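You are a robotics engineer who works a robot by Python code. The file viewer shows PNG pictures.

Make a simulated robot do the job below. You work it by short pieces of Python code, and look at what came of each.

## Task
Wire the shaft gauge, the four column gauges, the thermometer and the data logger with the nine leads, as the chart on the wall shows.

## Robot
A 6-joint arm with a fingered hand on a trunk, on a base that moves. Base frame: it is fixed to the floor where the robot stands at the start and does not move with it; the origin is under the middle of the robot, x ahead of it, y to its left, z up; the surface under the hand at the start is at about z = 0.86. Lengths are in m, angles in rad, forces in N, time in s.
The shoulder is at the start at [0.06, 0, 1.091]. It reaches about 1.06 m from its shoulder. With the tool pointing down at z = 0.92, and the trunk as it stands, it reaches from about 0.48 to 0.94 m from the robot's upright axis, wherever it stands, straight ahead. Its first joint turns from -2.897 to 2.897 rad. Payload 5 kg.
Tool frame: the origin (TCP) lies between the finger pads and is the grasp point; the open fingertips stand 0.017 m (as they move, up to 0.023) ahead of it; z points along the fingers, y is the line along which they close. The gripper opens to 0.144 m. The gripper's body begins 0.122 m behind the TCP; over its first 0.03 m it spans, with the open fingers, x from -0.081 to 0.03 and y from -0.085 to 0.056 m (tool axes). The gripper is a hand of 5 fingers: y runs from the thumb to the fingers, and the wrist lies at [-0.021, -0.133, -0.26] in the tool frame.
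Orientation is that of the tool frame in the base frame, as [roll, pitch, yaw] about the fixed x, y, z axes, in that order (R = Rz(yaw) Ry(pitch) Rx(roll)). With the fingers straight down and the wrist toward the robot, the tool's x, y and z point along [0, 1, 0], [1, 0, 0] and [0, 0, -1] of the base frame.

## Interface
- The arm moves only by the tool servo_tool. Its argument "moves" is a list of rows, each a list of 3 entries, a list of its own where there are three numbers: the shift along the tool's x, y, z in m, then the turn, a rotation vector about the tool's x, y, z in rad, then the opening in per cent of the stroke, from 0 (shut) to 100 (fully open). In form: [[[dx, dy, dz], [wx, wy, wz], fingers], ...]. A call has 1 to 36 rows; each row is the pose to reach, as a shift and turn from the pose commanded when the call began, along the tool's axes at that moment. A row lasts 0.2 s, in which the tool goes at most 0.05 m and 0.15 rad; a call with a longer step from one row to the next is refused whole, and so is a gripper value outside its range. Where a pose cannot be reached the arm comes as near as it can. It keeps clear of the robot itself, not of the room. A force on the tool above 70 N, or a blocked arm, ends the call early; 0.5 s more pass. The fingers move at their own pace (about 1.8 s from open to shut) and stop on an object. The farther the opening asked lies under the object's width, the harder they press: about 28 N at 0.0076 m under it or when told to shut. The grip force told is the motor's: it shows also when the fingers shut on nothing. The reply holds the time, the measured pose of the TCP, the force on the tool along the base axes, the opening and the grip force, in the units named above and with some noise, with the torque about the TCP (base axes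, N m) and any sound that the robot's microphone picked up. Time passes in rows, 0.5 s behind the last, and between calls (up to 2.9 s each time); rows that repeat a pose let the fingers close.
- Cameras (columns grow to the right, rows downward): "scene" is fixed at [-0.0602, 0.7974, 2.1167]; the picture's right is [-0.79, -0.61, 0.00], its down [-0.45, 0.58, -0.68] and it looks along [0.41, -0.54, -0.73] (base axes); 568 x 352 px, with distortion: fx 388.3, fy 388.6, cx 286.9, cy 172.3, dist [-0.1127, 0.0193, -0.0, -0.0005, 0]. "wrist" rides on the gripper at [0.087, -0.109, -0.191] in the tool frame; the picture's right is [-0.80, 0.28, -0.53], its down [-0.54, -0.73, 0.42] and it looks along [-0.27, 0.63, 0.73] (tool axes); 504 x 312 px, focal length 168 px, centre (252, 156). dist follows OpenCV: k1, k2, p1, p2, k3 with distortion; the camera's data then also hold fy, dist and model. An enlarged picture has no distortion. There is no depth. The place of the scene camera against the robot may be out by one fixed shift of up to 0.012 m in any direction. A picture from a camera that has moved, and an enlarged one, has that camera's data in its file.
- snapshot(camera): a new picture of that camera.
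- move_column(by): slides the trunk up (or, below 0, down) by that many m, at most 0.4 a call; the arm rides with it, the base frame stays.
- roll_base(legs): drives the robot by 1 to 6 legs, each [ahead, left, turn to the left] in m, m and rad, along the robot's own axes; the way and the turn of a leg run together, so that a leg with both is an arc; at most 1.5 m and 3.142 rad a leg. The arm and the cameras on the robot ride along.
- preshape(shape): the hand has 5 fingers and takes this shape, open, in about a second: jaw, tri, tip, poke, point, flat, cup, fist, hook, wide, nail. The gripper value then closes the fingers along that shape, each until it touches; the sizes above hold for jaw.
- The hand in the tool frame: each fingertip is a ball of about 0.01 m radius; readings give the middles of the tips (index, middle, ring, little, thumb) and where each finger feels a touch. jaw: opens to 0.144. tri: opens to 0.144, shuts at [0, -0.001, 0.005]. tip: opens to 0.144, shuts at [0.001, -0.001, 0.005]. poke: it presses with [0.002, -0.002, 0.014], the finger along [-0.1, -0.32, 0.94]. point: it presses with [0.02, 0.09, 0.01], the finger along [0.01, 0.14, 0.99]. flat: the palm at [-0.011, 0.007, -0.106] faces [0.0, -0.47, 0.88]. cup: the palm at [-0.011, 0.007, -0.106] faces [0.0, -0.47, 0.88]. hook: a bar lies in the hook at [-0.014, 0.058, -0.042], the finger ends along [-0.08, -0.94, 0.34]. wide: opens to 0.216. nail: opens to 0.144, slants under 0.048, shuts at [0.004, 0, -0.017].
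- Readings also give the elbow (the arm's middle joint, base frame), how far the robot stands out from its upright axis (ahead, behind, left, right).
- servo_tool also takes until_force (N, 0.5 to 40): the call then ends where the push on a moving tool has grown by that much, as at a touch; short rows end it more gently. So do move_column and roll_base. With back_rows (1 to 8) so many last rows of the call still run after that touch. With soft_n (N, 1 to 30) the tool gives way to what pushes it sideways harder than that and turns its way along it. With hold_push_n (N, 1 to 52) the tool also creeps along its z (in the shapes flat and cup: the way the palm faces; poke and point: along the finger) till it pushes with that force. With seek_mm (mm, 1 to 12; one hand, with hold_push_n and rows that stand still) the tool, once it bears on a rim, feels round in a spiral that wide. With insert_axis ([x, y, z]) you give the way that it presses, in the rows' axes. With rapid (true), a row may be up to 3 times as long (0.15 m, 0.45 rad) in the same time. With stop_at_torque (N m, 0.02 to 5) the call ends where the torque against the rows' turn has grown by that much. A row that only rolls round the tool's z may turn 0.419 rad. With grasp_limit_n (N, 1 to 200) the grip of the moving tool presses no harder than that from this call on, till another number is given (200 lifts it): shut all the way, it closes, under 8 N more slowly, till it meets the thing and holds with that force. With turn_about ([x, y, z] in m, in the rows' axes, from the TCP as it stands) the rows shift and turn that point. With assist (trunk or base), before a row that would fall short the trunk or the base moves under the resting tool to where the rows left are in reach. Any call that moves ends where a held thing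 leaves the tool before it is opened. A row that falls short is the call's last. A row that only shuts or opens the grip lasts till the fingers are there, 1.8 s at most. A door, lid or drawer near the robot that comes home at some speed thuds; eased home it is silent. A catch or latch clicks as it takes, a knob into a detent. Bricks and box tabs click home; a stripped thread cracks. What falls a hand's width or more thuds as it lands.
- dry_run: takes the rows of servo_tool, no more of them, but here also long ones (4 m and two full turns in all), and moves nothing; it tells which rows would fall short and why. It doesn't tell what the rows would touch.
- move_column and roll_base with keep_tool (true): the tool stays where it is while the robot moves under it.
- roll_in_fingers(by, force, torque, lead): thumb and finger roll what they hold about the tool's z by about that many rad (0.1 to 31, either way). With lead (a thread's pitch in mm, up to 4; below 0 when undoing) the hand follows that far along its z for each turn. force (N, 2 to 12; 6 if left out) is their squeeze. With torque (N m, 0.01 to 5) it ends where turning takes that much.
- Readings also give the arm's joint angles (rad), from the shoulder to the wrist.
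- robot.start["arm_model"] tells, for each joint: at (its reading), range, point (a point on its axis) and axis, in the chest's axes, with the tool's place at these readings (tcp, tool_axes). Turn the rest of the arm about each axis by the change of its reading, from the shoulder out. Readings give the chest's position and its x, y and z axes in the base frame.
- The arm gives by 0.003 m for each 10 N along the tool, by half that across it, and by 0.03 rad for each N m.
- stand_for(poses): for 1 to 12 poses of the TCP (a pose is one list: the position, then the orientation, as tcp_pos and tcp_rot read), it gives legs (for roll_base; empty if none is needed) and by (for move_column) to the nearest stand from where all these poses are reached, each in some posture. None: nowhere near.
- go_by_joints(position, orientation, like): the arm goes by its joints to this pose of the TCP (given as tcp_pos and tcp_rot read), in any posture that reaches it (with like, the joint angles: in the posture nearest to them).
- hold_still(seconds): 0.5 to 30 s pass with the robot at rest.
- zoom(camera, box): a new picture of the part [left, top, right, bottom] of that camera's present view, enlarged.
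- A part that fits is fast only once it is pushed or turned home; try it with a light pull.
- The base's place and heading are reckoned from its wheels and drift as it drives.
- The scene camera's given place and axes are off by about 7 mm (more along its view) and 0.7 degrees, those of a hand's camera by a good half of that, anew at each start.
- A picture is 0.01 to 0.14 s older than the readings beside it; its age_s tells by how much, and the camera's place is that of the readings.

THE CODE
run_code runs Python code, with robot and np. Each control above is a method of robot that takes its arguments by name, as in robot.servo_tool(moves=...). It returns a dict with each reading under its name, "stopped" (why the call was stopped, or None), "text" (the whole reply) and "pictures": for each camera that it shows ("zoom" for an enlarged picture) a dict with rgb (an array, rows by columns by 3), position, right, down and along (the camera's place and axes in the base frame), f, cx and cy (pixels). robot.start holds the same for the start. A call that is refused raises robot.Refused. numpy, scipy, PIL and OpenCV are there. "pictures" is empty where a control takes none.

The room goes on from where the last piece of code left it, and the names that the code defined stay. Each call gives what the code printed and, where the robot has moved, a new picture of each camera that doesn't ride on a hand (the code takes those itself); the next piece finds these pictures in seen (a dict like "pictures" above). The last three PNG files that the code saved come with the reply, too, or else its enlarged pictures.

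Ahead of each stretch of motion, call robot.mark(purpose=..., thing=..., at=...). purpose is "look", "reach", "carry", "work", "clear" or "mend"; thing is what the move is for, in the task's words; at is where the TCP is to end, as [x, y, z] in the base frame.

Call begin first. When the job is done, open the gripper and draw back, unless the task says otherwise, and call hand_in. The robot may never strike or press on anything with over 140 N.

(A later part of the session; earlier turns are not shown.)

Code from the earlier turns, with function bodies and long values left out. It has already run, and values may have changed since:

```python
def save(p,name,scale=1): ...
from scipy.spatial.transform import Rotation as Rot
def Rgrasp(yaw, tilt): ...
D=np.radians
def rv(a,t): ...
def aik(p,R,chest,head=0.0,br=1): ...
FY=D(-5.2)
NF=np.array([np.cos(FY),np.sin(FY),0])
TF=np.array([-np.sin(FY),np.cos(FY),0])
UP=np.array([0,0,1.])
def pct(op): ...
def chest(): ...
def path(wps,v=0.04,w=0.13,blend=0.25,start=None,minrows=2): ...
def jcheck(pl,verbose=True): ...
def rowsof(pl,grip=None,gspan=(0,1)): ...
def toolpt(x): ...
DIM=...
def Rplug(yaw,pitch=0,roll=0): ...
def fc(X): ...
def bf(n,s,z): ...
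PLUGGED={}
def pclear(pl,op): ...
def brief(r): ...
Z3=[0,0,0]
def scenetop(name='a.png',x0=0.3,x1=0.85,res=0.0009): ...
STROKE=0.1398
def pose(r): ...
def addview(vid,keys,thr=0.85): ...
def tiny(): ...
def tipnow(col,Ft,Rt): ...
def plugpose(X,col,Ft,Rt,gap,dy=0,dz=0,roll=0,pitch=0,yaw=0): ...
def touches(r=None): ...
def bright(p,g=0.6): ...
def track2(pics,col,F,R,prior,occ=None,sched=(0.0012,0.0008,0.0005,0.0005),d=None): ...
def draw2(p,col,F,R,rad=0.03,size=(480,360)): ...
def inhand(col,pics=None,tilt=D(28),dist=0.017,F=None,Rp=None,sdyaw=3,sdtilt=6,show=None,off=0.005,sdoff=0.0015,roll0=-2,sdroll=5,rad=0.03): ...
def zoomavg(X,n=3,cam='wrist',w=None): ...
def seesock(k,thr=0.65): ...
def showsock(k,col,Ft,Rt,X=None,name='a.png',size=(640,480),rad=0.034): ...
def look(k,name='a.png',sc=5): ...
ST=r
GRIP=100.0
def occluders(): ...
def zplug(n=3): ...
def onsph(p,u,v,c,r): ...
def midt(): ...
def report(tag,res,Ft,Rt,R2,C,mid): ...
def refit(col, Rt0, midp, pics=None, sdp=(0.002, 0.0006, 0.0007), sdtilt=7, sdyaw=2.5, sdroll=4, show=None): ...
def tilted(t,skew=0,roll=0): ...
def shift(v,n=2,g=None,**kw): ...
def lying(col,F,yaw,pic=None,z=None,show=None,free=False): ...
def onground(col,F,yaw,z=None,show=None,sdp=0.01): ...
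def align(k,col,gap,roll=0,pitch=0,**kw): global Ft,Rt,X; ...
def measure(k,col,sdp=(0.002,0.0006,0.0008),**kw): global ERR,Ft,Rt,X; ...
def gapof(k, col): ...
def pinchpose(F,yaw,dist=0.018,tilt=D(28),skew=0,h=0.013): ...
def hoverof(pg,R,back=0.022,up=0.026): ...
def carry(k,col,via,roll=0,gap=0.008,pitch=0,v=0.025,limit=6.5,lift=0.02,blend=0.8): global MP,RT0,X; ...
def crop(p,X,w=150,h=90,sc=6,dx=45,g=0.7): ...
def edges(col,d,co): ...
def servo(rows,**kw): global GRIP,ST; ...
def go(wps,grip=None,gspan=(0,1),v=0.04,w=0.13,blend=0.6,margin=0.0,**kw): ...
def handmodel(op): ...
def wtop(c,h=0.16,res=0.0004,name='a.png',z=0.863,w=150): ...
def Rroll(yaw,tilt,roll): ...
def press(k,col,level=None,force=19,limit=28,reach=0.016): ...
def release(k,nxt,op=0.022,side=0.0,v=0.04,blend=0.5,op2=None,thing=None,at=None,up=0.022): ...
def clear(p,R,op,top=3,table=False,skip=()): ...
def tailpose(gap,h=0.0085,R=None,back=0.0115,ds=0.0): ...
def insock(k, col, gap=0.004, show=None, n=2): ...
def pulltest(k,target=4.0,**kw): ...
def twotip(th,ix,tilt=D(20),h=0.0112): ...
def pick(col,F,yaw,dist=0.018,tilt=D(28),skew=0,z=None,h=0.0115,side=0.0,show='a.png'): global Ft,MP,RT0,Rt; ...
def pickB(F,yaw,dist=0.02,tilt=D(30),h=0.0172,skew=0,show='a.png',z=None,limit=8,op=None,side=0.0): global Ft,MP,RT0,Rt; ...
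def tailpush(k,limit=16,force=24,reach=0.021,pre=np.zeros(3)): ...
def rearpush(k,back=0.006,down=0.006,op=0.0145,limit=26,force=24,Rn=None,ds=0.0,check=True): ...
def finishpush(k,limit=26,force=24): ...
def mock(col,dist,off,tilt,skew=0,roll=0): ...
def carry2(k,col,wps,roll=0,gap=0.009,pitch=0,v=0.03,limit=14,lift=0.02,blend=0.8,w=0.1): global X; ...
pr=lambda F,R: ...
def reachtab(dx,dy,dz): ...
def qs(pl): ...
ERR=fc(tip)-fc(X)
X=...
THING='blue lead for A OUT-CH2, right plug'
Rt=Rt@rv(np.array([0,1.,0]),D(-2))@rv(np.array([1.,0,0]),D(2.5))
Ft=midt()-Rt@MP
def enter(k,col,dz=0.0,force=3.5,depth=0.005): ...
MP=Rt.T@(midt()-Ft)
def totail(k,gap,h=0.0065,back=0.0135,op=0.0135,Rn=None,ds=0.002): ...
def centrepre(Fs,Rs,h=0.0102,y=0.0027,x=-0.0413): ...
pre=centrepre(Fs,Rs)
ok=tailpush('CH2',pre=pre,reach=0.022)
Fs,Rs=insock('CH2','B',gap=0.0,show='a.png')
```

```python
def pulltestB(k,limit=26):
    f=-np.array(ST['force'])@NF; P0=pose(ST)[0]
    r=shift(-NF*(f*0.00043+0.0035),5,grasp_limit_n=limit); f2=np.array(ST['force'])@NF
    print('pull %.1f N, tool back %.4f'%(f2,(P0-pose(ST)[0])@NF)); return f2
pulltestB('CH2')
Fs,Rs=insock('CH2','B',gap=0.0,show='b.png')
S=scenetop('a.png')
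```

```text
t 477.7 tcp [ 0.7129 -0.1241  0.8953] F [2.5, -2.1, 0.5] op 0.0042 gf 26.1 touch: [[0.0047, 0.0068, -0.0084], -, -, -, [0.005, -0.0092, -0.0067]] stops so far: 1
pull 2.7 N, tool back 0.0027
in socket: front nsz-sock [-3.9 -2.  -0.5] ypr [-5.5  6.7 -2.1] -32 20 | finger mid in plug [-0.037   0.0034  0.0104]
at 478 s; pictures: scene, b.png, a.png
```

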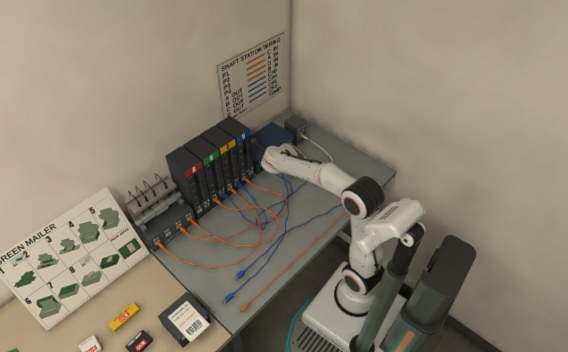

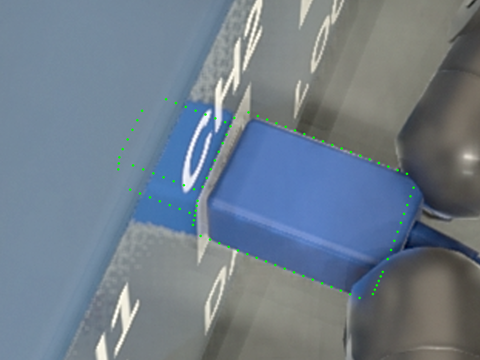

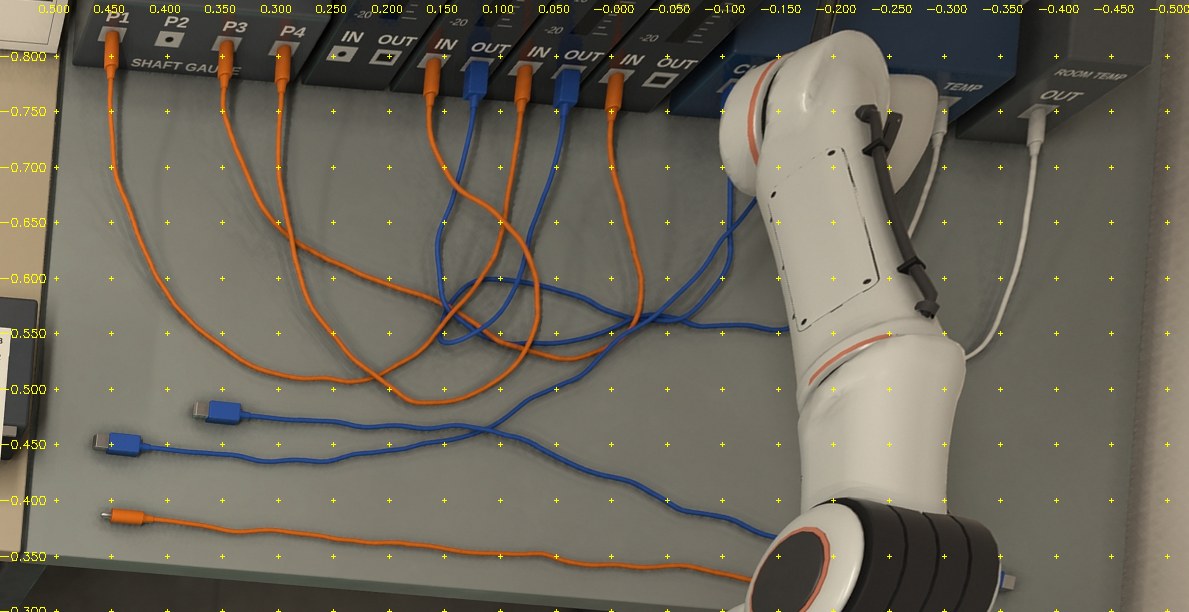

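```python
PLUGGED['CH2']='B'
F=np.array([0.3275,-0.351,0.866]); yaw=D(-100)
pg,Rg=pinchpose(F,yaw,dist=0.02,tilt=D(31),h=0.0172); print(aik(pg,Rg,chest()))
r=release('CH2',[(bf(0.10,-0.14,0.95),Rgrasp(FY-D(8),D(28)))],op=0.0135,up=0.02)
THING='blue lead for D OUT-CH3, right plug'
robot.mark(purpose='reach',thing=THING,at=list(pg))
r=go([(bf(0.28,-0.28,0.94),Rgrasp(D(-65),D(30))),(hoverof(pg,Rg),Rg)],grip=pct(0.022),margin=0.005)
F,yaw=lying('B',F,yaw,show='b.png')
pickB(F,yaw,tilt=D(31),h=0.0168,dist=0.0205)
```

```text
[ 0.7082  0.164   0.      1.9286 -1.2907  1.8088  2.4534]
t 480.4 tcp [ 0.64   -0.13    0.9498] F [0.5, -0.1, -0.2] op 0.0142 gf 0.1 stops so far: 1
t 483.8 tcp [ 0.338  -0.317   0.8886] F [0.2, 0.5, 0.8] op 0.0214 gf 0.1 stops so far: 1
lying [ 0.3252 -0.3486  0.866 ] yaw -102.3 nsz [ 0.3971 -0.3827  0.866 ] med 0.00050
 fit [ 0.3244 -0.3489  0.866 ] [-102.6    0.1   -0. ] nsz [ 0.398  -0.3831  0.866 ] n 25 -44
clear [(0.1141, 'wall', 15), (0.1845, 'CH4', 63)]
t 485.3 tcp [ 0.3262 -0.3344  0.8601] F [0.5, -0.1, 1.0] op 0.0214 gf 0.1 touch: [-, -, [-0.0468, 0.0227, -0.0425], -, -] stops so far: 1
at [ 0.0001  0.     -0.0008]
t 486.6 tcp [ 0.3262 -0.3344  0.86  ] F [0.7, -0.7, 0.6] op 0.0117 gf 3.4 mean force: [0.12, 0.06, 0.5] touch: [[-0.0006, 0.0076, -0.009], -, -, -, [-0.0011, -0.0086, -0.0087]] stops so far: 1
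[0.0048, 0.0135, -0.0159] [0.0026, -0.0181, -0.0182] ball h 0.0165
ground n19 [-29, -17] pinch [-0.0197  0.0024  0.0105] tilt 30.7 skew -1.1 roll -0.1 ypr [-101.3    0.2    0. ]
at 487 s; pictures: scene, b.png, a.png
```

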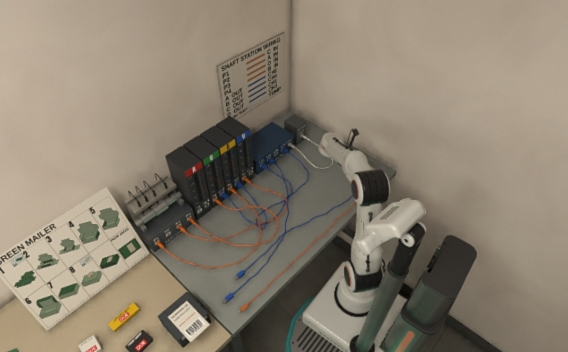

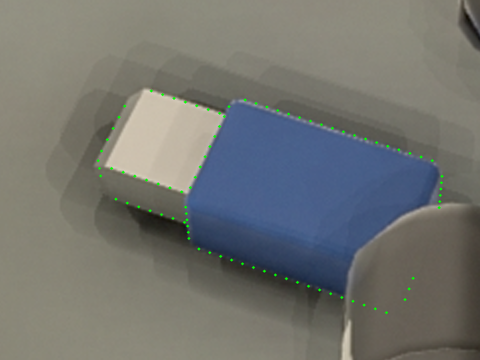

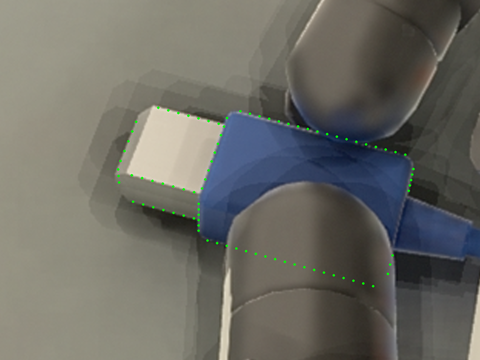

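```python
MP=MP+[0,0.0004,0.002]; Rt=Rt@rv(np.array([0,1.,0]),D(-2))@rv(np.array([1.,0,0]),D(2.5)); Ft=midt()-Rt@MP; RT0=Rt
carry2('CH3','B',[((0.355,-0.345,0.90),(-75,31,0)),((0.23,-0.25,0.93),(-32,30,0)),((0.105,-0.177,0.92),None)],gap=0.013,v=0.026,lift=0.018,limit=18)
measure('CH3','B',sdp=(0.002,0.0007,0.0014),sdyaw=5)
showsock('CH3','B',Ft,Rt,X)
p=robot.snapshot(camera='wrist')['pictures']['wrist']; save(bright(p,0.8),'b.png',2)
```

```text
at home [(0.0004, 'CH2', 17), (0.0006, 'CH4', 4), (0.0087, 'logger', 0)]
path ((0.0065, 'CH2', 18), 22) 23
t 491.7 tcp [ 0.6983 -0.1683  0.9007] F [-0.2, -0.6, 0.5] op 0.0081 gf 8.5 touch: [[-0.001, 0.0067, -0.0082], -, -, -, [-0.0017, -0.0088, -0.0078]] stops so far: 1
refit n20 [-38, -32, -32, -32, -32, -31] pinch [-0.0194  0.003   0.0122] tilt 28.7 skew -3.8 roll 1.0 ypr [-2.1 -0.3 -1.4]
socket CH3 seen 0.82 off (n,s) [-2.4 -1.4]
tip-sock [14.4  2.4 -0.8]
at 492 s; pictures: scene, a.png, b.png
```

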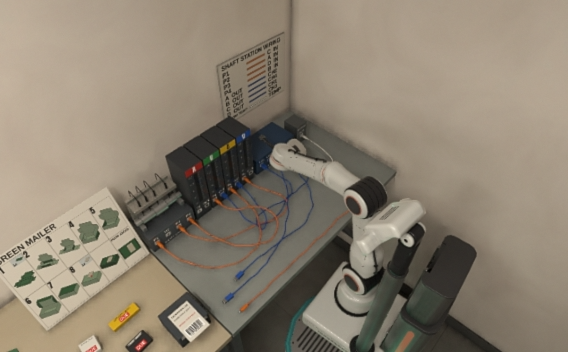

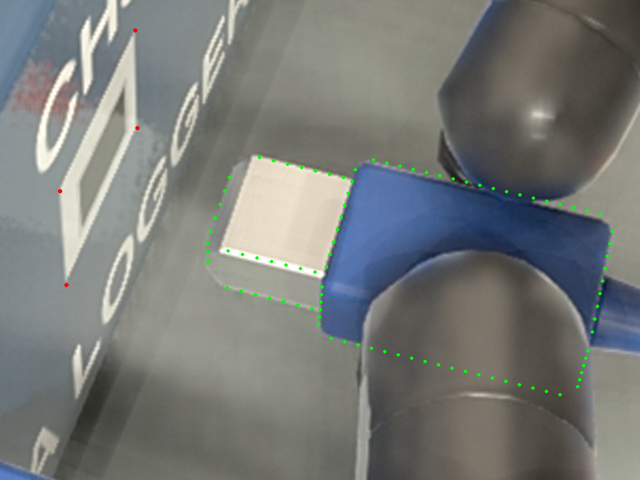

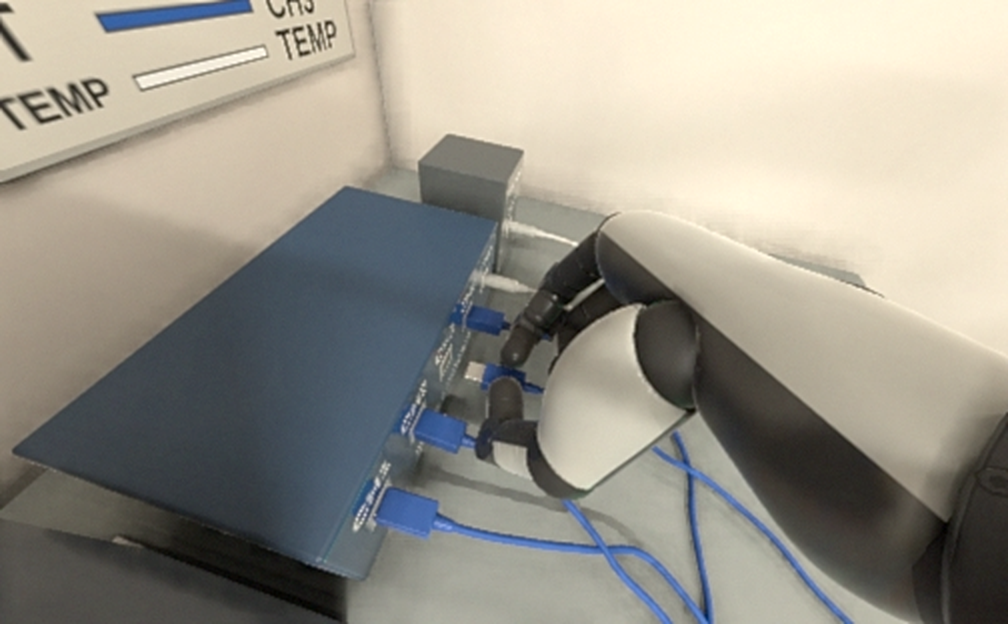

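```python
MP=Rt.T@(midt()-Ft); RT0=Rt
align('CH3','B',0.004,roll=D(0))
print(clear(pose(ST)[0]+NF*0.012,pose(ST)[1],0.008,3))
if np.abs(ERR[1:]).max()<0.0018:
    enter('CH3','B',depth=0.012,force=6.5,dz=0.0); measure('CH3','B',sdp=(0.003,0.0006,0.001))
showsock('CH3','B',Ft,Rt,X)
```

```text
t 493.0 tcp [ 0.7084 -0.1702  0.9015] F [0.5, -0.3, 0.3] op 0.0084 gf 8.6 touch: [[-0.0018, 0.0073, -0.0073], -, -, -, [-0.002, -0.0088, -0.0079]] stops so far: 1
refit n18 [-35, -35, -34, -33, -33, -32] pinch [-0.0191  0.0029  0.013 ] tilt 26.1 skew -3.1 roll 1.8 ypr [-5.3  2.7  0.3]
socket not seen 0
tip-sock [4.  0.  0.9]
[(-0.0001, 'CH4', 4), (0.0012, 'CH2', 17), (0.0122, 'logger', 15)]
t 495.9 tcp [ 0.7212 -0.1726  0.902 ] F [0.5, 0.6, 2.3] op 0.0084 gf 18.1 touch: [[-0.0018, 0.0069, -0.0066], -, -, -, [-0.0038, -0.0102, -0.0076]] stops so far: 1 stopped in row 12: the force on the tool changed by as much as was asked; the commanded pose now lies on the row's line, as far along as the tool got
depth by hand 0.0090
refit n18 [-31, -30, -30, -30, -30, -30] pinch [-0.0193  0.0033  0.0127] tilt 29.5 skew -3.1 roll 1.2 ypr [-5.2 -0.5 -0.1]
socket not seen 0.18957944214344025
tip-sock [-8.  -1.9 -0.3]
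at 496 s; pictures: scene, a.png
```

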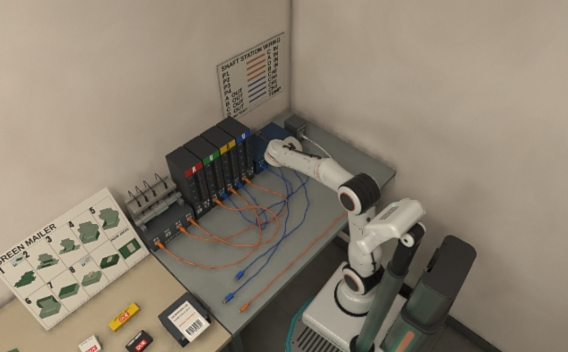

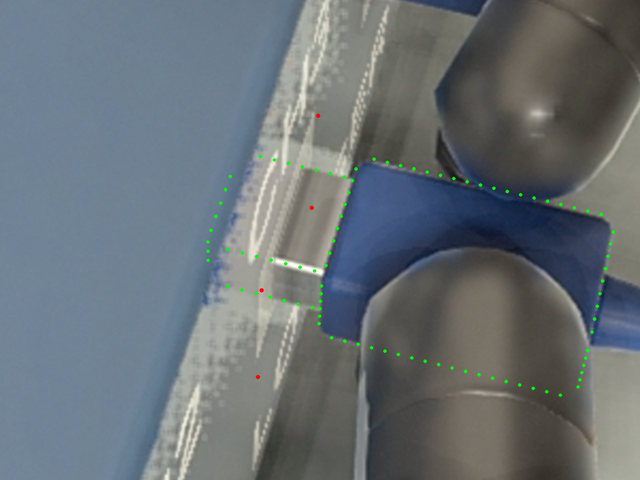

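```python
def dsnow(): return float((toolpt(np.array([0.0035,-0.0015,-0.0163]))-X)@TF)
print(dsnow())
totail('CH3',0.013+ERR[0]+0.0005,Rn=Rroll(FY,D(28),D(-2.5)),ds=dsnow(),h=0.007,op=0.013)
Fs,Rs=insock('CH3','B',gap=0.004,show='b.png')
pre=centrepre(Fs,Rs); print(pre)
```

```text
0.00146750973035379
clear open [(-0.0005, 'CH4', 4), (0.0014, 'CH2', 17)] [(0.0015, 'CH4', 4), (0.0017, 'CH2', 18)] home [(0.0016, 'CH4', 4), (0.0028, 'CH2', 18)]
path ((-0.0005, 'CH4', 4), 0)
t 498.2 tcp [ 0.6978 -0.1698  0.8957] F [1.1, 0.9, 1.2] op 0.0147 gf 0.1 stops so far: 1
in socket: front nsz-sock [ 2.6 -2.2 -0.9] ypr [-3.3  3.8 -0.5] -45 26 | finger mid in plug [-0.0422  0.0022  0.0105]
[ 0.001   0.0004 -0.0003]
at 498 s; pictures: scene, b.png
```

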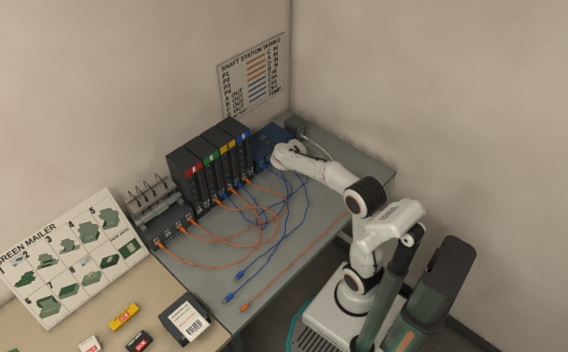

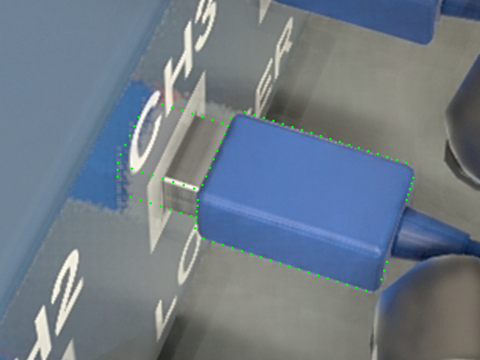

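```python
ok=tailpush('CH3',pre=pre+TF*0.0006,reach=0.021)
print('snap',ok)
Fs,Rs=insock('CH3','B',gap=0.0,show='a.png')
mp=Rs.T@(toolpt(midt())-Fs)
if ok and mp[0]>-0.0365:
    pulltestB('CH3'); p=zoomavg(X-NF*0.015,2); save(bright(p,0.8),'b.png',2)
```

```text
t 499.7 tcp [ 0.6977 -0.169   0.8946] F [-2.2, -0.1, 0.8] op 0.0032 gf 16.5 touch: [[0.0063, 0.0031, -0.008], -, -, -, [0.0041, -0.0038, -0.0077]] stops so far: 1
t 501.9 tcp [ 0.7041 -0.1702  0.8956] F [-7.1, -0.9, 1.1] op 0.0005 gf 15.9 touch: [[0.0066, 0.0032, -0.0073], -, -, -, [0.004, -0.0041, -0.0077]] heard: snap stops so far: 1 stopped in row 8: the force on the tool changed by as much as was asked; the commanded pose now lies on the row's line, as far along as the tool got
[0.03, -0.09, -0.04] adv 0.0064
snap True
in socket: front nsz-sock [-2.4 -1.8 -0.7] ypr [-4.   1.1 -5.1] -27 23 | finger mid in plug [-0.0406  0.0018  0.0098]
at 502 s; pictures: scene, a.png
```

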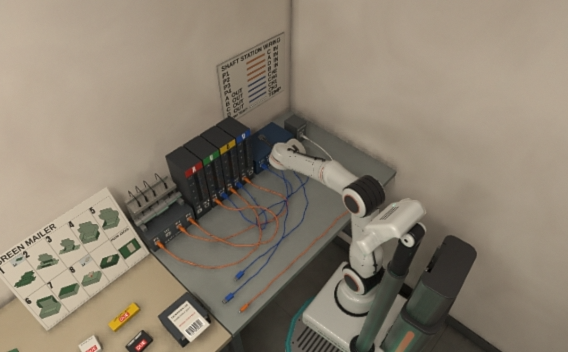

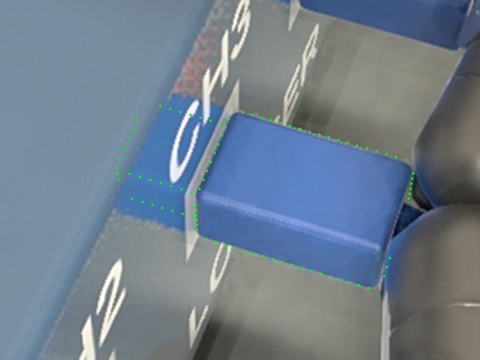

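```python
def bodypull(k,Fs,Rs,x=-0.0285,h=0.0125):
    P,R=pose(ST); f=-np.array(ST['force'])@NF
    mp=Rplug(FY).T@(toolpt(midt())-Fs); e=np.array([x,0.0022,h-0.0005])-mp; v=NF*(e[0])+TF*e[1]*0.5+UP*e[2]
    back=-NF*max(f,0)*0.00043; print(mp.round(4),clear(P+back+v,R,0.013,2))
    robot.mark(purpose='work',thing='light pull on '+THING+' in '+k,at=list(P+back+v))
    T_=lambda w:[float(a) for a in R.T@w]; o=pct(0.013)
    r=servo([[T_(back*0.7),Z3,o],[T_(back+UP*e[2]*0.6),Z3,o],[T_(back+v*0.45+UP*e[2]*0.55),Z3,o],[T_(back+v*0.85+UP*e[2]*0.15),Z3,o],[T_(back+v),Z3,o],[T_(back+v),Z3,0.0]],grasp_limit_n=24)
    P0=pose(ST)[0]; r=shift(-NF*0.005,4); f2=np.array(ST['force'])@NF; print('pull %.1f N, tool back %.4f'%(f2,(P0-pose(ST)[0])@NF))
bodypull('CH3',Fs,Rs)
Fs,Rs=insock('CH3','B',gap=0.0,show='b.png')
S=scenetop('a.png')
```

```text
[-0.0408  0.0021  0.0088] [(-0.0023, 'CH4', 4), (-0.0005, 'CH2', 17)]
t 504.0 tcp [ 0.7155 -0.1703  0.8991] F [-1.8, -0.3, 2.1] op 0.0103 gf 5.7 touch: [[-0.0005, 0.0085, -0.0095], -, -, -, [-0.001, -0.0146, -0.0098]] stops so far: 1
t 505.3 tcp [ 0.7108 -0.1697  0.8982] F [2.0, -0.6, 1.4] op 0.0087 gf 16.1 touch: [[0.002, 0.0084, -0.0079], -, -, -, [0.0017, -0.0079, -0.0071]] stops so far: 1
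pull 2.0 N, tool back 0.0048
in socket: front nsz-sock [-1.9 -1.7 -1.1] ypr [-3.2  8.7 -3.5] -26 19 | finger mid in plug [-0.0316  0.0029  0.0162]
at 505 s; pictures: scene, b.png, a.png
```

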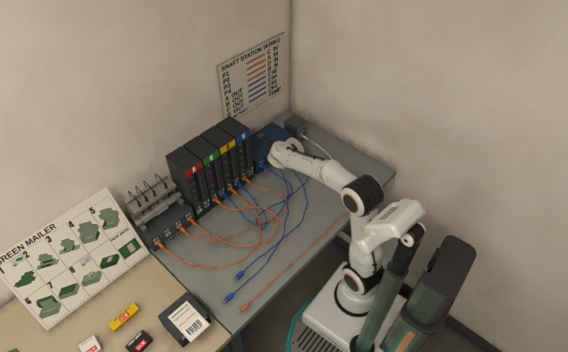

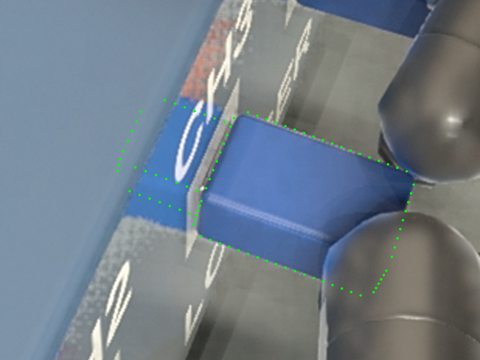

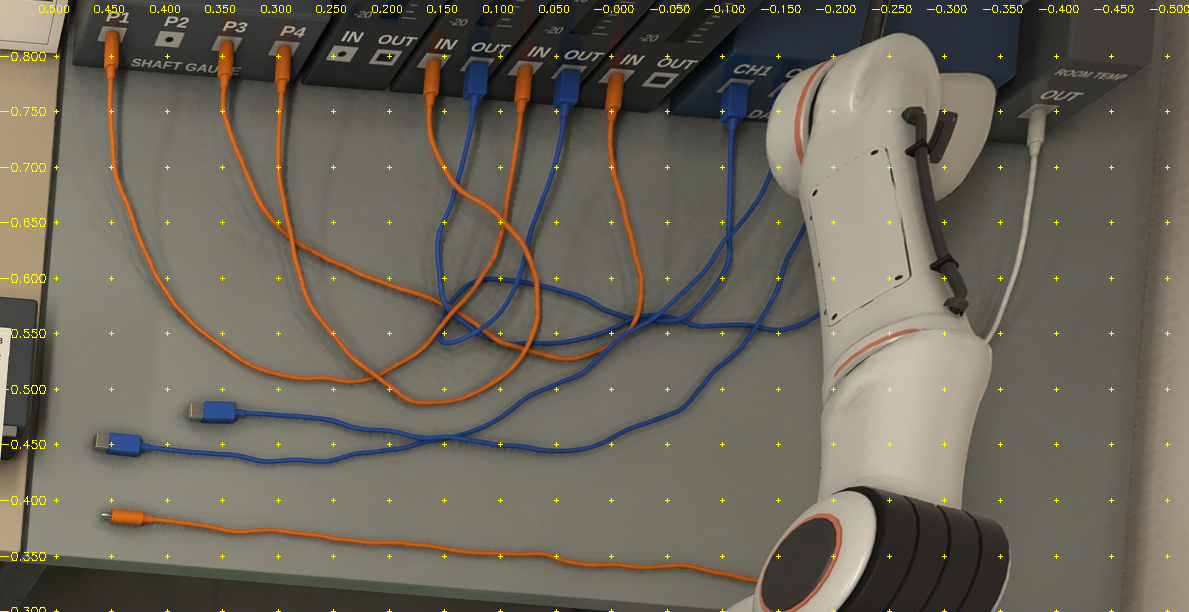

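```python
PLUGGED['CH3']='B'
F,yaw=lying('B',np.array([0.48,0.369,0.866]),D(88),pic=zoomavg(np.array([0.48,0.355,0.866]),2,'scene'),show='a.png')
pg,Rg=pinchpose(F,yaw,dist=0.02,tilt=D(31),h=0.0172)
DZ=0.055
print(aik(pg,Rg,chest()-[0,0,DZ]))
for c,y in (((0.387,0.447),84),((0.451,0.452),87)):
    p_,R_=pinchpose(np.r_[c,0.866],D(y),tilt=D(32),h=0.011); print(aik(p_,R_,chest()-[0,0,DZ]))
P,R=pose(ST)
n1=[(bf(0.09,-0.14,0.96),Rgrasp(FY+D(3),D(28)))]
n2=[(bf(0.17,0.1,0.975),Rgrasp(D(20),D(29))),(bf(0.25,0.28,0.965),Rgrasp(D(62),D(30))),(hoverof(pg,Rg)+UP*DZ,Rg)]
qs(path([(P-NF*0.008+UP*0.022,R)]+n1+n2,v=0.04,w=0.12,blend=0.5))
```

```text
lying [0.4802 0.3676 0.866 ] yaw 87.0 nsz [0.302  0.3438 0.866 ] med 0.00063
 fit [0.4798 0.3674 0.866 ] [86.4 -0.  -0. ] nsz [0.3024 0.3435 0.866 ] n 28 -11
[-0.492  -0.5877  0.      2.4738 -0.0537  0.5105  0.5553]
[-1.0583 -0.6262  0.      2.5178 -0.9014  0.7307  1.6186]
[-0.8155 -0.4806  0.      2.428  -0.5918  0.4923  1.2843]
21 dq [0.09 0.1  0.   0.06 0.22 0.08 0.26]
[[-1.15 -1.11 -1.05 -1.03 -1.03 -1.03 -1.04 -1.06 -1.08 -1.08 -1.05 -1.01 -0.96 -0.9  -0.84 -0.76 -0.63 -0.44 -0.22 -0.07 -0.  ]
 [ 0.92  0.94  0.97  0.99  1.    1.02  1.05  1.09  1.13  1.15  1.11  1.06  1.    0.95  0.89  0.83  0.75  0.68  0.64  0.63  0.63]
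 [ 1.87  1.8   1.72  1.67  1.67  1.67  1.67  1.68  1.69  1.69  1.65  1.6   1.54  1.48  1.41  1.33  1.18  0.96  0.7   0.5   0.41]]
at 505 s; pictures: a.png
```

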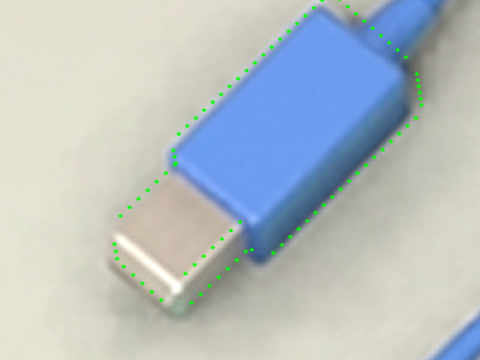

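```python
r=release('CH3',n1,op=0.0135,up=0.022)
THING='blue lead for D OUT-CH3, left plug'
robot.mark(purpose='reach',thing=THING,at=list(pg))
r=go(n2,grip=pct(0.022),margin=0.005,w=0.11,v=0.042)
assert not r['stopped']
r=robot.move_column(by=-DZ); ST=r; brief(r); print(chest(),r['joint angles'])
F,yaw=lying('B',F,yaw,show='b.png')
```

```text
t 507.9 tcp [ 0.6496 -0.1324  0.9597] F [-0.4, 0.1, 0.6] op 0.0146 gf 0.1 stops so far: 1
t 510.7 tcp [0.5802 0.1503 0.9738] F [0.5, -0.8, 0.2] op 0.0162 gf 0.1 out of reach, approached as far as the arm can: row 9 (row 9: the arm would meet the robot's body; short by 0.017 m and 0.07 rad) stops so far: 1
t 511.4 tcp [0.5792 0.1501 0.9683] F [-0.7, -0.4, 0.5] op 0.0162 gf 0.0 out of reach, approached as far as the arm can: row 1 (row 1: the arm would meet the robot's body; short by 0.05 m and 0.0 rad) stops so far: 1
[0.068  0.0979 0.8975] [-0.363, -0.485, 0.0, 2.253, -1.038, 1.093, 1.639]
numpy/_core/fromnumeric.py:3860: RuntimeWarning: Mean of empty slice.
  return _methods._mean(a, axis=axis, dtype=dtype,
numpy/_core/_methods.py:144: RuntimeWarning: invalid value encountered in scalar divide
  ret = ret.dtype.type(ret / rcount)
lying [0.4798 0.3674 0.866 ] yaw 86.4 nsz [0.3024 0.3435 0.866 ] med nan
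 fit [0.4798 0.3674 0.866 ] [86.4 -0.   0. ] nsz [0.3024 0.3435 0.866 ] n 0 0
at 511 s; pictures: scene, b.png
```

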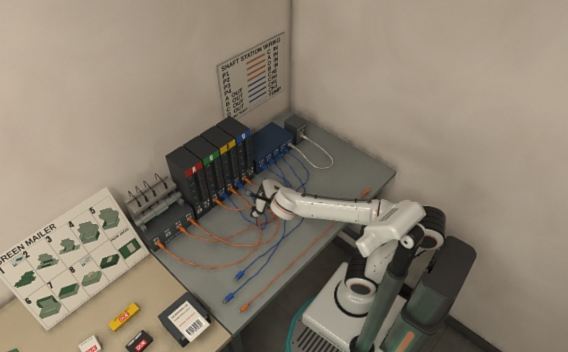

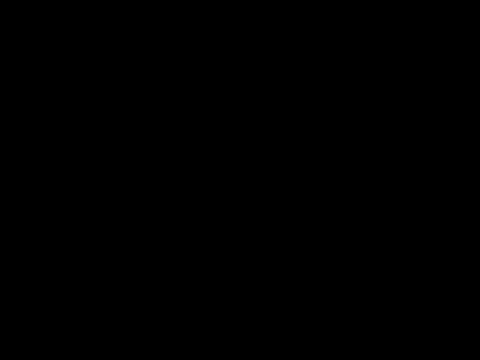

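```python
print(ST['text'])
F=np.array([0.4798,0.3674,0.866]); yaw=D(86.4)
T={'B3L':((0.4798,0.3674),86.4,31),'B4L':((0.451,0.452),87,31),'O4L':((0.387,0.447),84,32),'O4R':((0.318,-0.284),-95,32)}
ch0=chest()
def reachtab(dx,dy,dz):
    ch=ch0+[dx,dy,dz]; out=[]
    for k,(c,y,t) in T.items():
        p_,R_=pinchpose(np.r_[c,0.866],D(y),tilt=D(t)); q=aik(p_,R_,ch); q2=aik(hoverof(p_,R_),R_,ch)
        out.append(k+(':--' if q is None else ':%.2f/%.2f/%.2f/%.2f'%(q2[0],q2[1],q[3],q[5])))
    for k in ('P2','AI','AO','DO'):
        f_,r_=mock('O',0.017,0.0075,D(26)); p_,R_=plugpose(k,'O',f_,r_,-0.02,roll=D(4)); q=aik(p_,R_,ch)
        out.append(k+(':--' if q is None else ':%.2f/%.2f/%.2f'%(q[1],q[3],q[5])))
    print((dx,dy,dz),' '.join(out))
for dx,dy in ((0,0),(-0.04,0),(-0.07,0),(0,-0.08),(-0.03,-0.06),(-0.05,-0.05),(-0.03,-0.1),(0,-0.12),(-0.068,-0.097)):
    for dz in (0,0.05): reachtab(dx,dy,dz)
tiny()
```

```text
time: 511.4
tcp_pos: [0.5795, 0.1501, 0.9684]
tcp_rot: [-3.139, -0.514, 0.497]
force: [-0.7, -0.4, 0.5]
torque: [-0.03, -0.01, 0.03]
opening: 0.0162
finger_force: 0.0
shape: nail
fingertips: [[0.0043, 0.0189, -0.0145], [-0.0135, -0.0058, -0.0665], [-0.0346, -0.0101, -0.0773], [-0.0504, -0.0122, -0.0886], [0.0037, -0.0196, -0.017]]
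joint angles: [-0.363, -0.485, 0.0, 2.253, -1.038, 1.093, 1.639]
elbow: [0.0043, 0.0498, 1.2257]
out of reach, approached as far as the arm can: row 1 (row 1: the arm would meet the robot's body; short by 0.05 m and 0.0 rad)
trunk travel left (down, up): [-0.306, 0.284]
robot x, y, heading: [0.0685, 0.0966, 0.0]
stands out: [0.542, 0.319, 0.319, 0.319]
chest position: [0.068, 0.0979, 0.8975]
chest axes: [[1.0, 0.0008, -0.0001], [-0.0008, 1.0, -0.0005], [0.0001, 0.0005, 1.0]]
stops so far: 1
(0, 0, 0) B3L:-0.43/-0.62/2.57/0.32 B4L:-0.79/-0.52/2.50/0.38 O4L:-1.04/-0.69/2.61/0.61 O4R:0.54/-0.05/2.14/1.79 P2:0.80/0.83/2.04 AI:0.46/1.38/1.67 AO:0.40/1.46/1.59 DO:0.18/1.76/1.18
(0, 0, 0.05) B3L:-0.43/-0.54/2.65/0.13 B4L:-0.79/-0.45/2.57/0.26 O4L:-1.04/-0.62/2.69/0.50 O4R:0.54/0.02/2.19/1.66 P2:0.81/0.94/1.91 AI:0.49/1.45/1.56 AO:0.43/1.54/1.49 DO:0.22/1.83/1.08
(-0.04, 0, 0) B3L:-0.37/-0.48/2.49/0.29 B4L:-0.68/-0.42/2.43/0.30 O4L:-0.89/-0.60/2.56/0.47 O4R:0.49/0.04/2.04/1.84 P2:1.00/0.48/2.18 AI:0.57/1.21/1.70 AO:0.50/1.30/1.62 DO:0.29/1.61/1.21
(-0.04, 0, 0.05) B3L:-0.37/-0.41/2.55/0.13 B4L:-0.68/-0.34/2.49/0.17 O4L:-0.89/-0.53/2.63/0.37 O4R:0.49/0.11/2.09/1.71 P2:0.96/0.67/2.00 AI:0.59/1.29/1.59 AO:0.53/1.38/1.52 DO:0.33/1.69/1.11
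(-0.07, 0, 0) B3L:-0.33/-0.39/2.42/0.28 B4L:-0.62/-0.34/2.37/0.26 O4L:-0.79/-0.53/2.51/0.39 O4R:0.46/0.11/1.95/1.88 P2:-- AI:0.66/1.06/1.73 AO:0.59/1.17/1.65 DO:0.37/1.50/1.23
(-0.07, 0, 0.05) B3L:-0.33/-0.31/2.48/0.15 B4L:-0.62/-0.27/2.43/0.12 O4L:-0.79/-0.45/2.58/0.29 O4R:0.46/0.17/2.00/1.76 P2:-- AI:0.68/1.15/1.62 AO:0.62/1.25/1.54 DO:0.41/1.57/1.14
(0, -0.08, 0) B3L:-0.71/-0.46/2.46/0.32 B4L:-0.97/-0.32/2.34/0.46 O4L:-1.19/-0.43/2.43/0.67 O4R:0.35/-0.15/2.25/1.92 P2:-- AI:0.59/1.17/1.83 AO:0.51/1.29/1.75 DO:0.20/1.73/1.31
(0, -0.08, 0.05) B3L:-0.71/-0.38/2.53/0.20 B4L:-0.97/-0.24/2.40/0.38 O4L:-1.19/-0.35/2.50/0.59 O4R:0.35/-0.08/2.30/1.76 P2:-- AI:0.62/1.25/1.72 AO:0.54/1.37/1.64 DO:0.24/1.80/1.21
(-0.03, -0.06, 0) B3L:-0.58/-0.42/2.43/0.26 B4L:-0.85/-0.31/2.33/0.38 O4L:-1.06/-0.44/2.45/0.57 O4R:0.37/-0.05/2.15/1.91 P2:-- AI:0.64/1.09/1.82 AO:0.56/1.21/1.73 DO:0.27/1.63/1.29
(-0.03, -0.06, 0.05) B3L:-0.58/-0.34/2.50/0.11 B4L:-0.85/-0.23/2.39/0.29 O4L:-1.06/-0.37/2.51/0.49 O4R:0.37/0.02/2.20/1.77 P2:-- AI:0.66/1.18/1.70 AO:0.59/1.30/1.62 DO:0.31/1.70/1.20
(-0.05, -0.05, 0) B3L:-0.51/-0.38/2.40/0.24 B4L:-0.79/-0.29/2.32/0.33 O4L:-0.98/-0.44/2.44/0.50 O4R:0.37/0.01/2.08/1.92 P2:-- AI:0.68/1.02/1.82 AO:0.61/1.15/1.73 DO:0.32/1.56/1.29
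(-0.05, -0.05, 0.05) B3L:-0.51/-0.30/2.47/0.07 B4L:-0.79/-0.21/2.38/0.24 O4L:-0.98/-0.36/2.51/0.42 O4R:0.37/0.08/2.13/1.78 P2:-- AI:0.70/1.12/1.70 AO:0.63/1.23/1.62 DO:0.36/1.64/1.19
(-0.03, -0.1, 0) B3L:-0.69/-0.34/2.37/0.29 B4L:-0.93/-0.21/2.25/0.43 O4L:-1.12/-0.33/2.35/0.60 O4R:0.27/-0.08/2.19/1.97 P2:-- AI:0.73/0.95/1.92 AO:0.64/1.10/1.82 DO:0.29/1.61/1.36
(-0.03, -0.1, 0.05) B3L:-0.69/-0.27/2.43/0.18 B4L:-0.93/-0.14/2.30/0.35 O4L:-1.12/-0.25/2.41/0.53 O4R:0.27/-0.01/2.24/1.82 P2:-- AI:0.74/1.05/1.80 AO:0.66/1.19/1.71 DO:0.33/1.68/1.26
(0, -0.12, 0) B3L:-0.81/-0.37/2.39/0.37 B4L:-1.03/-0.21/2.25/0.51 O4L:-1.24/-0.31/2.33/0.69 O4R:0.24/-0.18/2.29/1.99 P2:-- AI:0.68/1.03/1.93 AO:0.59/1.18/1.83 DO:0.23/1.70/1.38
(0, -0.12, 0.05) B3L:-0.81/-0.29/2.45/0.27 B4L:-1.03/-0.14/2.30/0.44 O4L:-1.24/-0.23/2.39/0.62 O4R:0.24/-0.11/2.34/1.82 P2:-- AI:0.70/1.12/1.81 AO:0.61/1.26/1.72 DO:0.27/1.77/1.28
(-0.068, -0.097, 0) B3L:-0.61/-0.25/2.29/0.25 B4L:-0.84/-0.15/2.19/0.37 O4L:-1.01/-0.28/2.31/0.51 O4R:0.25/0.02/2.08/2.00 P2:-- AI:0.87/0.72/1.99 AO:0.76/0.91/1.87 DO:0.40/1.46/1.38
(-0.068, -0.097, 0.05) B3L:-0.61/-0.18/2.35/0.12 B4L:-0.84/-0.08/2.24/0.28 O4L:-1.01/-0.20/2.37/0.45 O4R:0.26/0.08/2.13/1.85 P2:-- AI:0.86/0.85/1.85 AO:0.77/1.01/1.75 DO:0.43/1.54/1.28
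at 511 s; pictures: t.png
```

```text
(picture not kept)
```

```python
def dry(wps,shift_=np.zeros(3)):
    P,R=pose(ST); rows=[[[float(x) for x in R.T@(p-shift_-P)],[float(x) for x in Rot.from_matrix(R.T@Rr).as_rotvec()],float(GRIP)] for p,Rr in wps]
    r=robot.dry_run(moves=rows); return r['text']
for sh in ((0,0,0),(-0.04,0,0),(-0.04,-0.02,0),(-0.05,0,0),(-0.06,0,0),(-0.04,-0.04,0)):
    print('---',sh); sh=np.array(sh)
    for k in ('B3L','O4L','B4L'):
        c,y,t=T[k]; p_,R_=pinchpose(np.r_[c,0.866],D(y),tilt=D(t),h=0.011 if k[0]=='O' else 0.017)
        print(k,dry([(bf(0.15,0.3,0.93)+sh,Rgrasp(D(30),D(29))),(bf(0.22,0.42,0.91),Rgrasp(D(65),D(30))),(hoverof(p_,R_,back=0.012),R_),(p_,R_)],sh)[:330].replace('\n',' | '))
tiny()
```

```text
--- (0, 0, 0)
B3L would fall short: row 3, 4 (row 3: the arm would meet the robot's body; short by 0.033 m and 0.087 rad; no clear posture reaches the last pose from here; it does with the base -0.071 m ahead and 0.071 to the left; it does with the tool turned by [0.017, 0.227, 0.14] rad about the base axes; with assist the robot looks for a plac
O4L would fall short: row 3, 4 (row 3: joint 3 at its end (1 is at the shoulder); short by 0.013 m and 0.017 rad; the last pose is in reach with the trunk moved by -0.05 m; with assist the robot looks for a place from which the rows are in reach) | fingertips at the last pose, as now bent (base frame): [[0.408, 0.429, 0.87], [0.379, 0
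B4L every row is in reach | fingertips at the last pose, as now bent (base frame): [[0.473, 0.435, 0.876], [0.446, 0.395, 0.912], [0.44, 0.371, 0.91], [0.437, 0.352, 0.911], [0.434, 0.435, 0.877]]
--- (-0.04, 0, 0)
B3L every row is in reach | fingertips at the last pose, as now bent (base frame): [[0.541, 0.35, 0.876], [0.514, 0.31, 0.912], [0.508, 0.286, 0.91], [0.505, 0.267, 0.911], [0.502, 0.351, 0.878]]
O4L every row is in reach | fingertips at the last pose, as now bent (base frame): [[0.448, 0.429, 0.87], [0.418, 0.39, 0.905], [0.412, 0.366, 0.903], [0.408, 0.347, 0.903], [0.409, 0.431, 0.871]]
B4L every row is in reach | fingertips at the last pose, as now bent (base frame): [[0.513, 0.435, 0.876], [0.486, 0.395, 0.912], [0.48, 0.371, 0.91], [0.477, 0.352, 0.911], [0.474, 0.435, 0.878]]
--- (-0.04, -0.02, 0)
B3L every row is in reach | fingertips at the last pose, as now bent (base frame): [[0.541, 0.37, 0.876], [0.514, 0.33, 0.912], [0.508, 0.306, 0.91], [0.505, 0.287, 0.911], [0.502, 0.371, 0.878]]
O4L every row is in reach | fingertips at the last pose, as now bent (base frame): [[0.448, 0.449, 0.87], [0.419, 0.41, 0.905], [0.412, 0.386, 0.903], [0.408, 0.367, 0.903], [0.409, 0.451, 0.871]]
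B4L every row is in reach | fingertips at the last pose, as now bent (base frame): [[0.513, 0.455, 0.876], [0.486, 0.415, 0.912], [0.48, 0.39, 0.91], [0.477, 0.372, 0.911], [0.474, 0.455, 0.878]]
--- (-0.05, 0, 0)
B3L every row is in reach | fingertips at the last pose, as now bent (base frame): [[0.551, 0.35, 0.877], [0.523, 0.31, 0.912], [0.518, 0.286, 0.91], [0.515, 0.267, 0.911], [0.512, 0.35, 0.878]]
O4L every row is in reach | fingertips at the last pose, as now bent (base frame): [[0.458, 0.429, 0.87], [0.428, 0.39, 0.905], [0.422, 0.366, 0.903], [0.418, 0.347, 0.903], [0.419, 0.431, 0.871]]
B4L every row is in reach | fingertips at the last pose, as now bent (base frame): [[0.523, 0.435, 0.876], [0.496, 0.395, 0.912], [0.49, 0.371, 0.91], [0.487, 0.352, 0.911], [0.484, 0.435, 0.878]]
--- (-0.06, 0, 0)
B3L every row is in reach | fingertips at the last pose, as now bent (base frame): [[0.561, 0.35, 0.877], [0.533, 0.31, 0.912], [0.528, 0.286, 0.91], [0.525, 0.267, 0.911], [0.522, 0.35, 0.878]]
O4L every row is in reach | fingertips at the last pose, as now bent (base frame): [[0.468, 0.429, 0.87], [0.439, 0.39, 0.905], [0.432, 0.366, 0.903], [0.428, 0.347, 0.903], [0.429, 0.431, 0.872]]
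B4L every row is in reach | fingertips at the last pose, as now bent (base frame): [[0.533, 0.435, 0.876], [0.506, 0.395, 0.912], [0.5, 0.37, 0.91], [0.497, 0.352, 0.911], [0.494, 0.435, 0.878]]
--- (-0.04, -0.04, 0)
B3L every row is in reach | fingertips at the last pose, as now bent (base frame): [[0.541, 0.39, 0.876], [0.514, 0.35, 0.912], [0.508, 0.326, 0.91], [0.505, 0.307, 0.911], [0.502, 0.391, 0.878]]
O4L every row is in reach | fingertips at the last pose, as now bent (base frame): [[0.448, 0.469, 0.87], [0.419, 0.43, 0.905], [0.412, 0.406, 0.903], [0.408, 0.387, 0.903], [0.409, 0.471, 0.871]]
B4L every row is in reach | fingertips at the last pose, as now bent (base frame): [[0.513, 0.475, 0.876], [0.486, 0.435, 0.912], [0.48, 0.411, 0.91], [0.477, 0.392, 0.911], [0.474, 0.475, 0.878]]
at 511 s; pictures: scene, t.png
```

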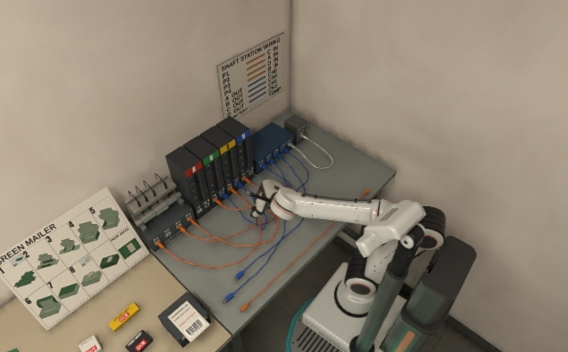

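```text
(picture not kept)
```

```python
def dryok(rows):
    t=robot.dry_run(moves=rows)['text']; ok=t.startswith('every row is in reach') or 'every row is in reach' in t
    if not ok: print('DRY:',t[:400])
    return ok
def go(wps,grip=None,gspan=(0,1),v=0.04,w=0.13,blend=0.6,margin=0.0,**kw):
    pl=path(wps,v,w,blend)
    assert jcheck(pl,False); assert len(pl)<=36,len(pl)
    op=ST['opening'] if grip is None else min(ST['opening'],grip/100*STROKE); c0=clear(*pose(ST),op,1)[0][0]
    c=pclear(pl,op); assert c[0][0]>min(margin,c0-0.001),('CLEARANCE',c)
    rows=rowsof(pl,grip,gspan)
    if np.linalg.norm(rows[-1][0])>0.04: assert dryok(rows)
    r=servo(rows,**kw); assert 'out of reach' not in r['text']; return r
robot.mark(purpose='reach',thing=THING,at=list(pg))
r=robot.roll_base(legs=[[-0.043,0,0]]); ST=r; brief(r); print(chest(),r['text'][-330:])
for k,roll in (('P2',0),('AI',8)):
  for dz in (0,0.04):
    f_,r_=mock('O',0.017,0.0085,D(25)); p_,R_=plugpose(k,'O',f_,r_,-0.018,roll=D(roll)); print(k,dz,aik(p_,R_,chest()+[0,0,dz]))
pg,Rg=pinchpose(F,yaw,dist=0.02,tilt=D(31),h=0.0172)
n2=[(bf(0.245,0.27,0.93),Rgrasp(D(58),D(30))),(hoverof(pg,Rg,back=0.018),Rg)]
pl=path(n2,v=0.04,w=0.11,blend=0.6); qs(pl); print(dryok(rowsof(pl)))
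```

```text
t 512.4 tcp [0.5383 0.1495 0.9683] F [0.3, -0.6, -0.5] op 0.0162 gf 0.1 stops so far: 1
[0.025  0.0978 0.8972] 55, -1.037, 1.089, 1.641]
elbow: [-0.0359, 0.0508, 1.2299]
trunk travel left (down, up): [-0.306, 0.284]
robot x, y, heading: [0.0235, 0.0964, -0.002]
stands out: [0.543, 0.319, 0.319, 0.319]
chest position: [0.025, 0.0978, 0.8972]
chest axes: [[1.0, 0.001, -0.0006], [-0.001, 1.0, -0.0005], [0.0006, 0.0005, 1.0]]
stops so far: 1
P2 0 None
P2 0.04 [-0.6691  1.0766  0.      0.4592 -1.527   2.1982  1.6058]
AI 0 [-0.4547  0.5482  0.      1.2103 -1.1544  1.6581  1.9093]
AI 0.04 [-0.4546  0.5659  0.      1.2811 -1.1292  1.5671  2.0023]
12 dq [0.03 0.02 0.   0.03 0.26 0.09 0.31]
[[-1.03 -1.   -0.96 -0.91 -0.86 -0.79 -0.67 -0.5  -0.29 -0.03  0.16  0.24]
 [ 1.06  1.01  0.94  0.86  0.78  0.69  0.61  0.52  0.46  0.42  0.42  0.42]
 [ 1.64  1.62  1.59  1.56  1.51  1.44  1.32  1.13  0.88  0.57  0.35  0.23]]
DRY: would fall short: row 1, 2, 3, 4, 5, 6, 7, 8, 9, 10, 11, 12 (row 1: the arm would meet the robot's body; short by 0.007 m and 0.017 rad; another posture of the arm reaches the last pose; with assist the robot looks for a place from which the rows are in reach)
fingertips at the last pose, as now bent (base frame): [[0.492, 0.331, 0.903], [0.464, 0.291, 0.939], [0.459, 0.267, 0.937], [0.456, 0.248,
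False
at 512 s; pictures: scene
```

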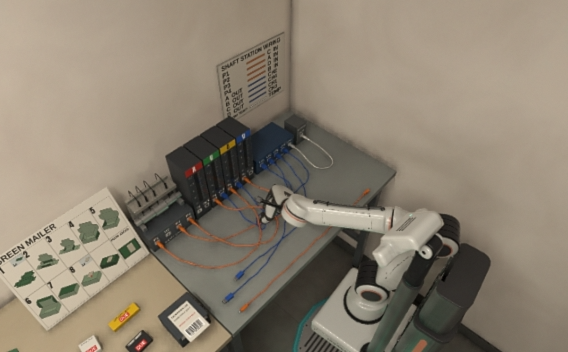

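```python
def qs(pl):
    Q=np.array([aik(p,R,chest()) for p,R,*_ in pl]); print(len(pl),'dq',np.abs(np.diff(Q,axis=0)).max(0).round(2)); print(Q[:,[0,1,3,4,5,6]].T.round(2))
print(fc(pose(ST)[0]))
hv=hoverof(pg,Rg,back=0.012,up=0.024)+Rg[:,1]*0.004
n2=[(bf(0.195,0.25,0.93),Rgrasp(D(48),D(29))),(bf(0.255,0.335,0.90),Rgrasp(D(76),D(30))),(hv,Rg)]
pl=path(n2,v=0.035,w=0.1,blend=0.6); qs(pl); okk=dryok(rowsof(pl)); print(okk)
if okk:
    r=go(n2,grip=pct(0.022),v=0.035,w=0.1)
    F,yaw=lying('B',F,yaw,show='b.png')
else: tiny()
```

```text
[0.2261 0.1312 0.9683]
13 dq [0.04 0.05 0.   0.05 0.28 0.08 0.33]
[[-0.37 -0.4  -0.42 -0.45 -0.46 -0.47 -0.48 -0.48 -0.48 -0.47 -0.44 -0.4  -0.38]
 [-0.47 -0.44 -0.4  -0.35 -0.31 -0.32 -0.33 -0.34 -0.34 -0.35 -0.39 -0.43 -0.45]
 [ 2.26  2.25  2.24  2.23  2.22  2.24  2.27  2.29  2.31  2.33  2.39  2.43  2.45]
 [-1.03 -1.02 -0.99 -0.97 -0.92 -0.86 -0.78 -0.68 -0.56 -0.38 -0.1   0.13  0.23]
 [ 1.06  1.01  0.94  0.86  0.78  0.7   0.62  0.55  0.48  0.43  0.39  0.39  0.4 ]
 [ 1.65  1.65  1.64  1.63  1.6   1.54  1.46  1.35  1.21  1.01  0.68  0.4   0.26]]
True
t 515.4 tcp [0.4763 0.3419 0.8846] F [0.5, 0.8, -0.3] op 0.0203 gf 0.0 stops so far: 1
lying [0.4788 0.3709 0.866 ] yaw 84.3 nsz [0.3037 0.3469 0.866 ] med 0.00056
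 fit [0.478  0.3713 0.8659] [87.7 -0.  -0. ] nsz [0.3045 0.3473 0.8659] n 27 -30
at 515 s; pictures: scene, b.png
```

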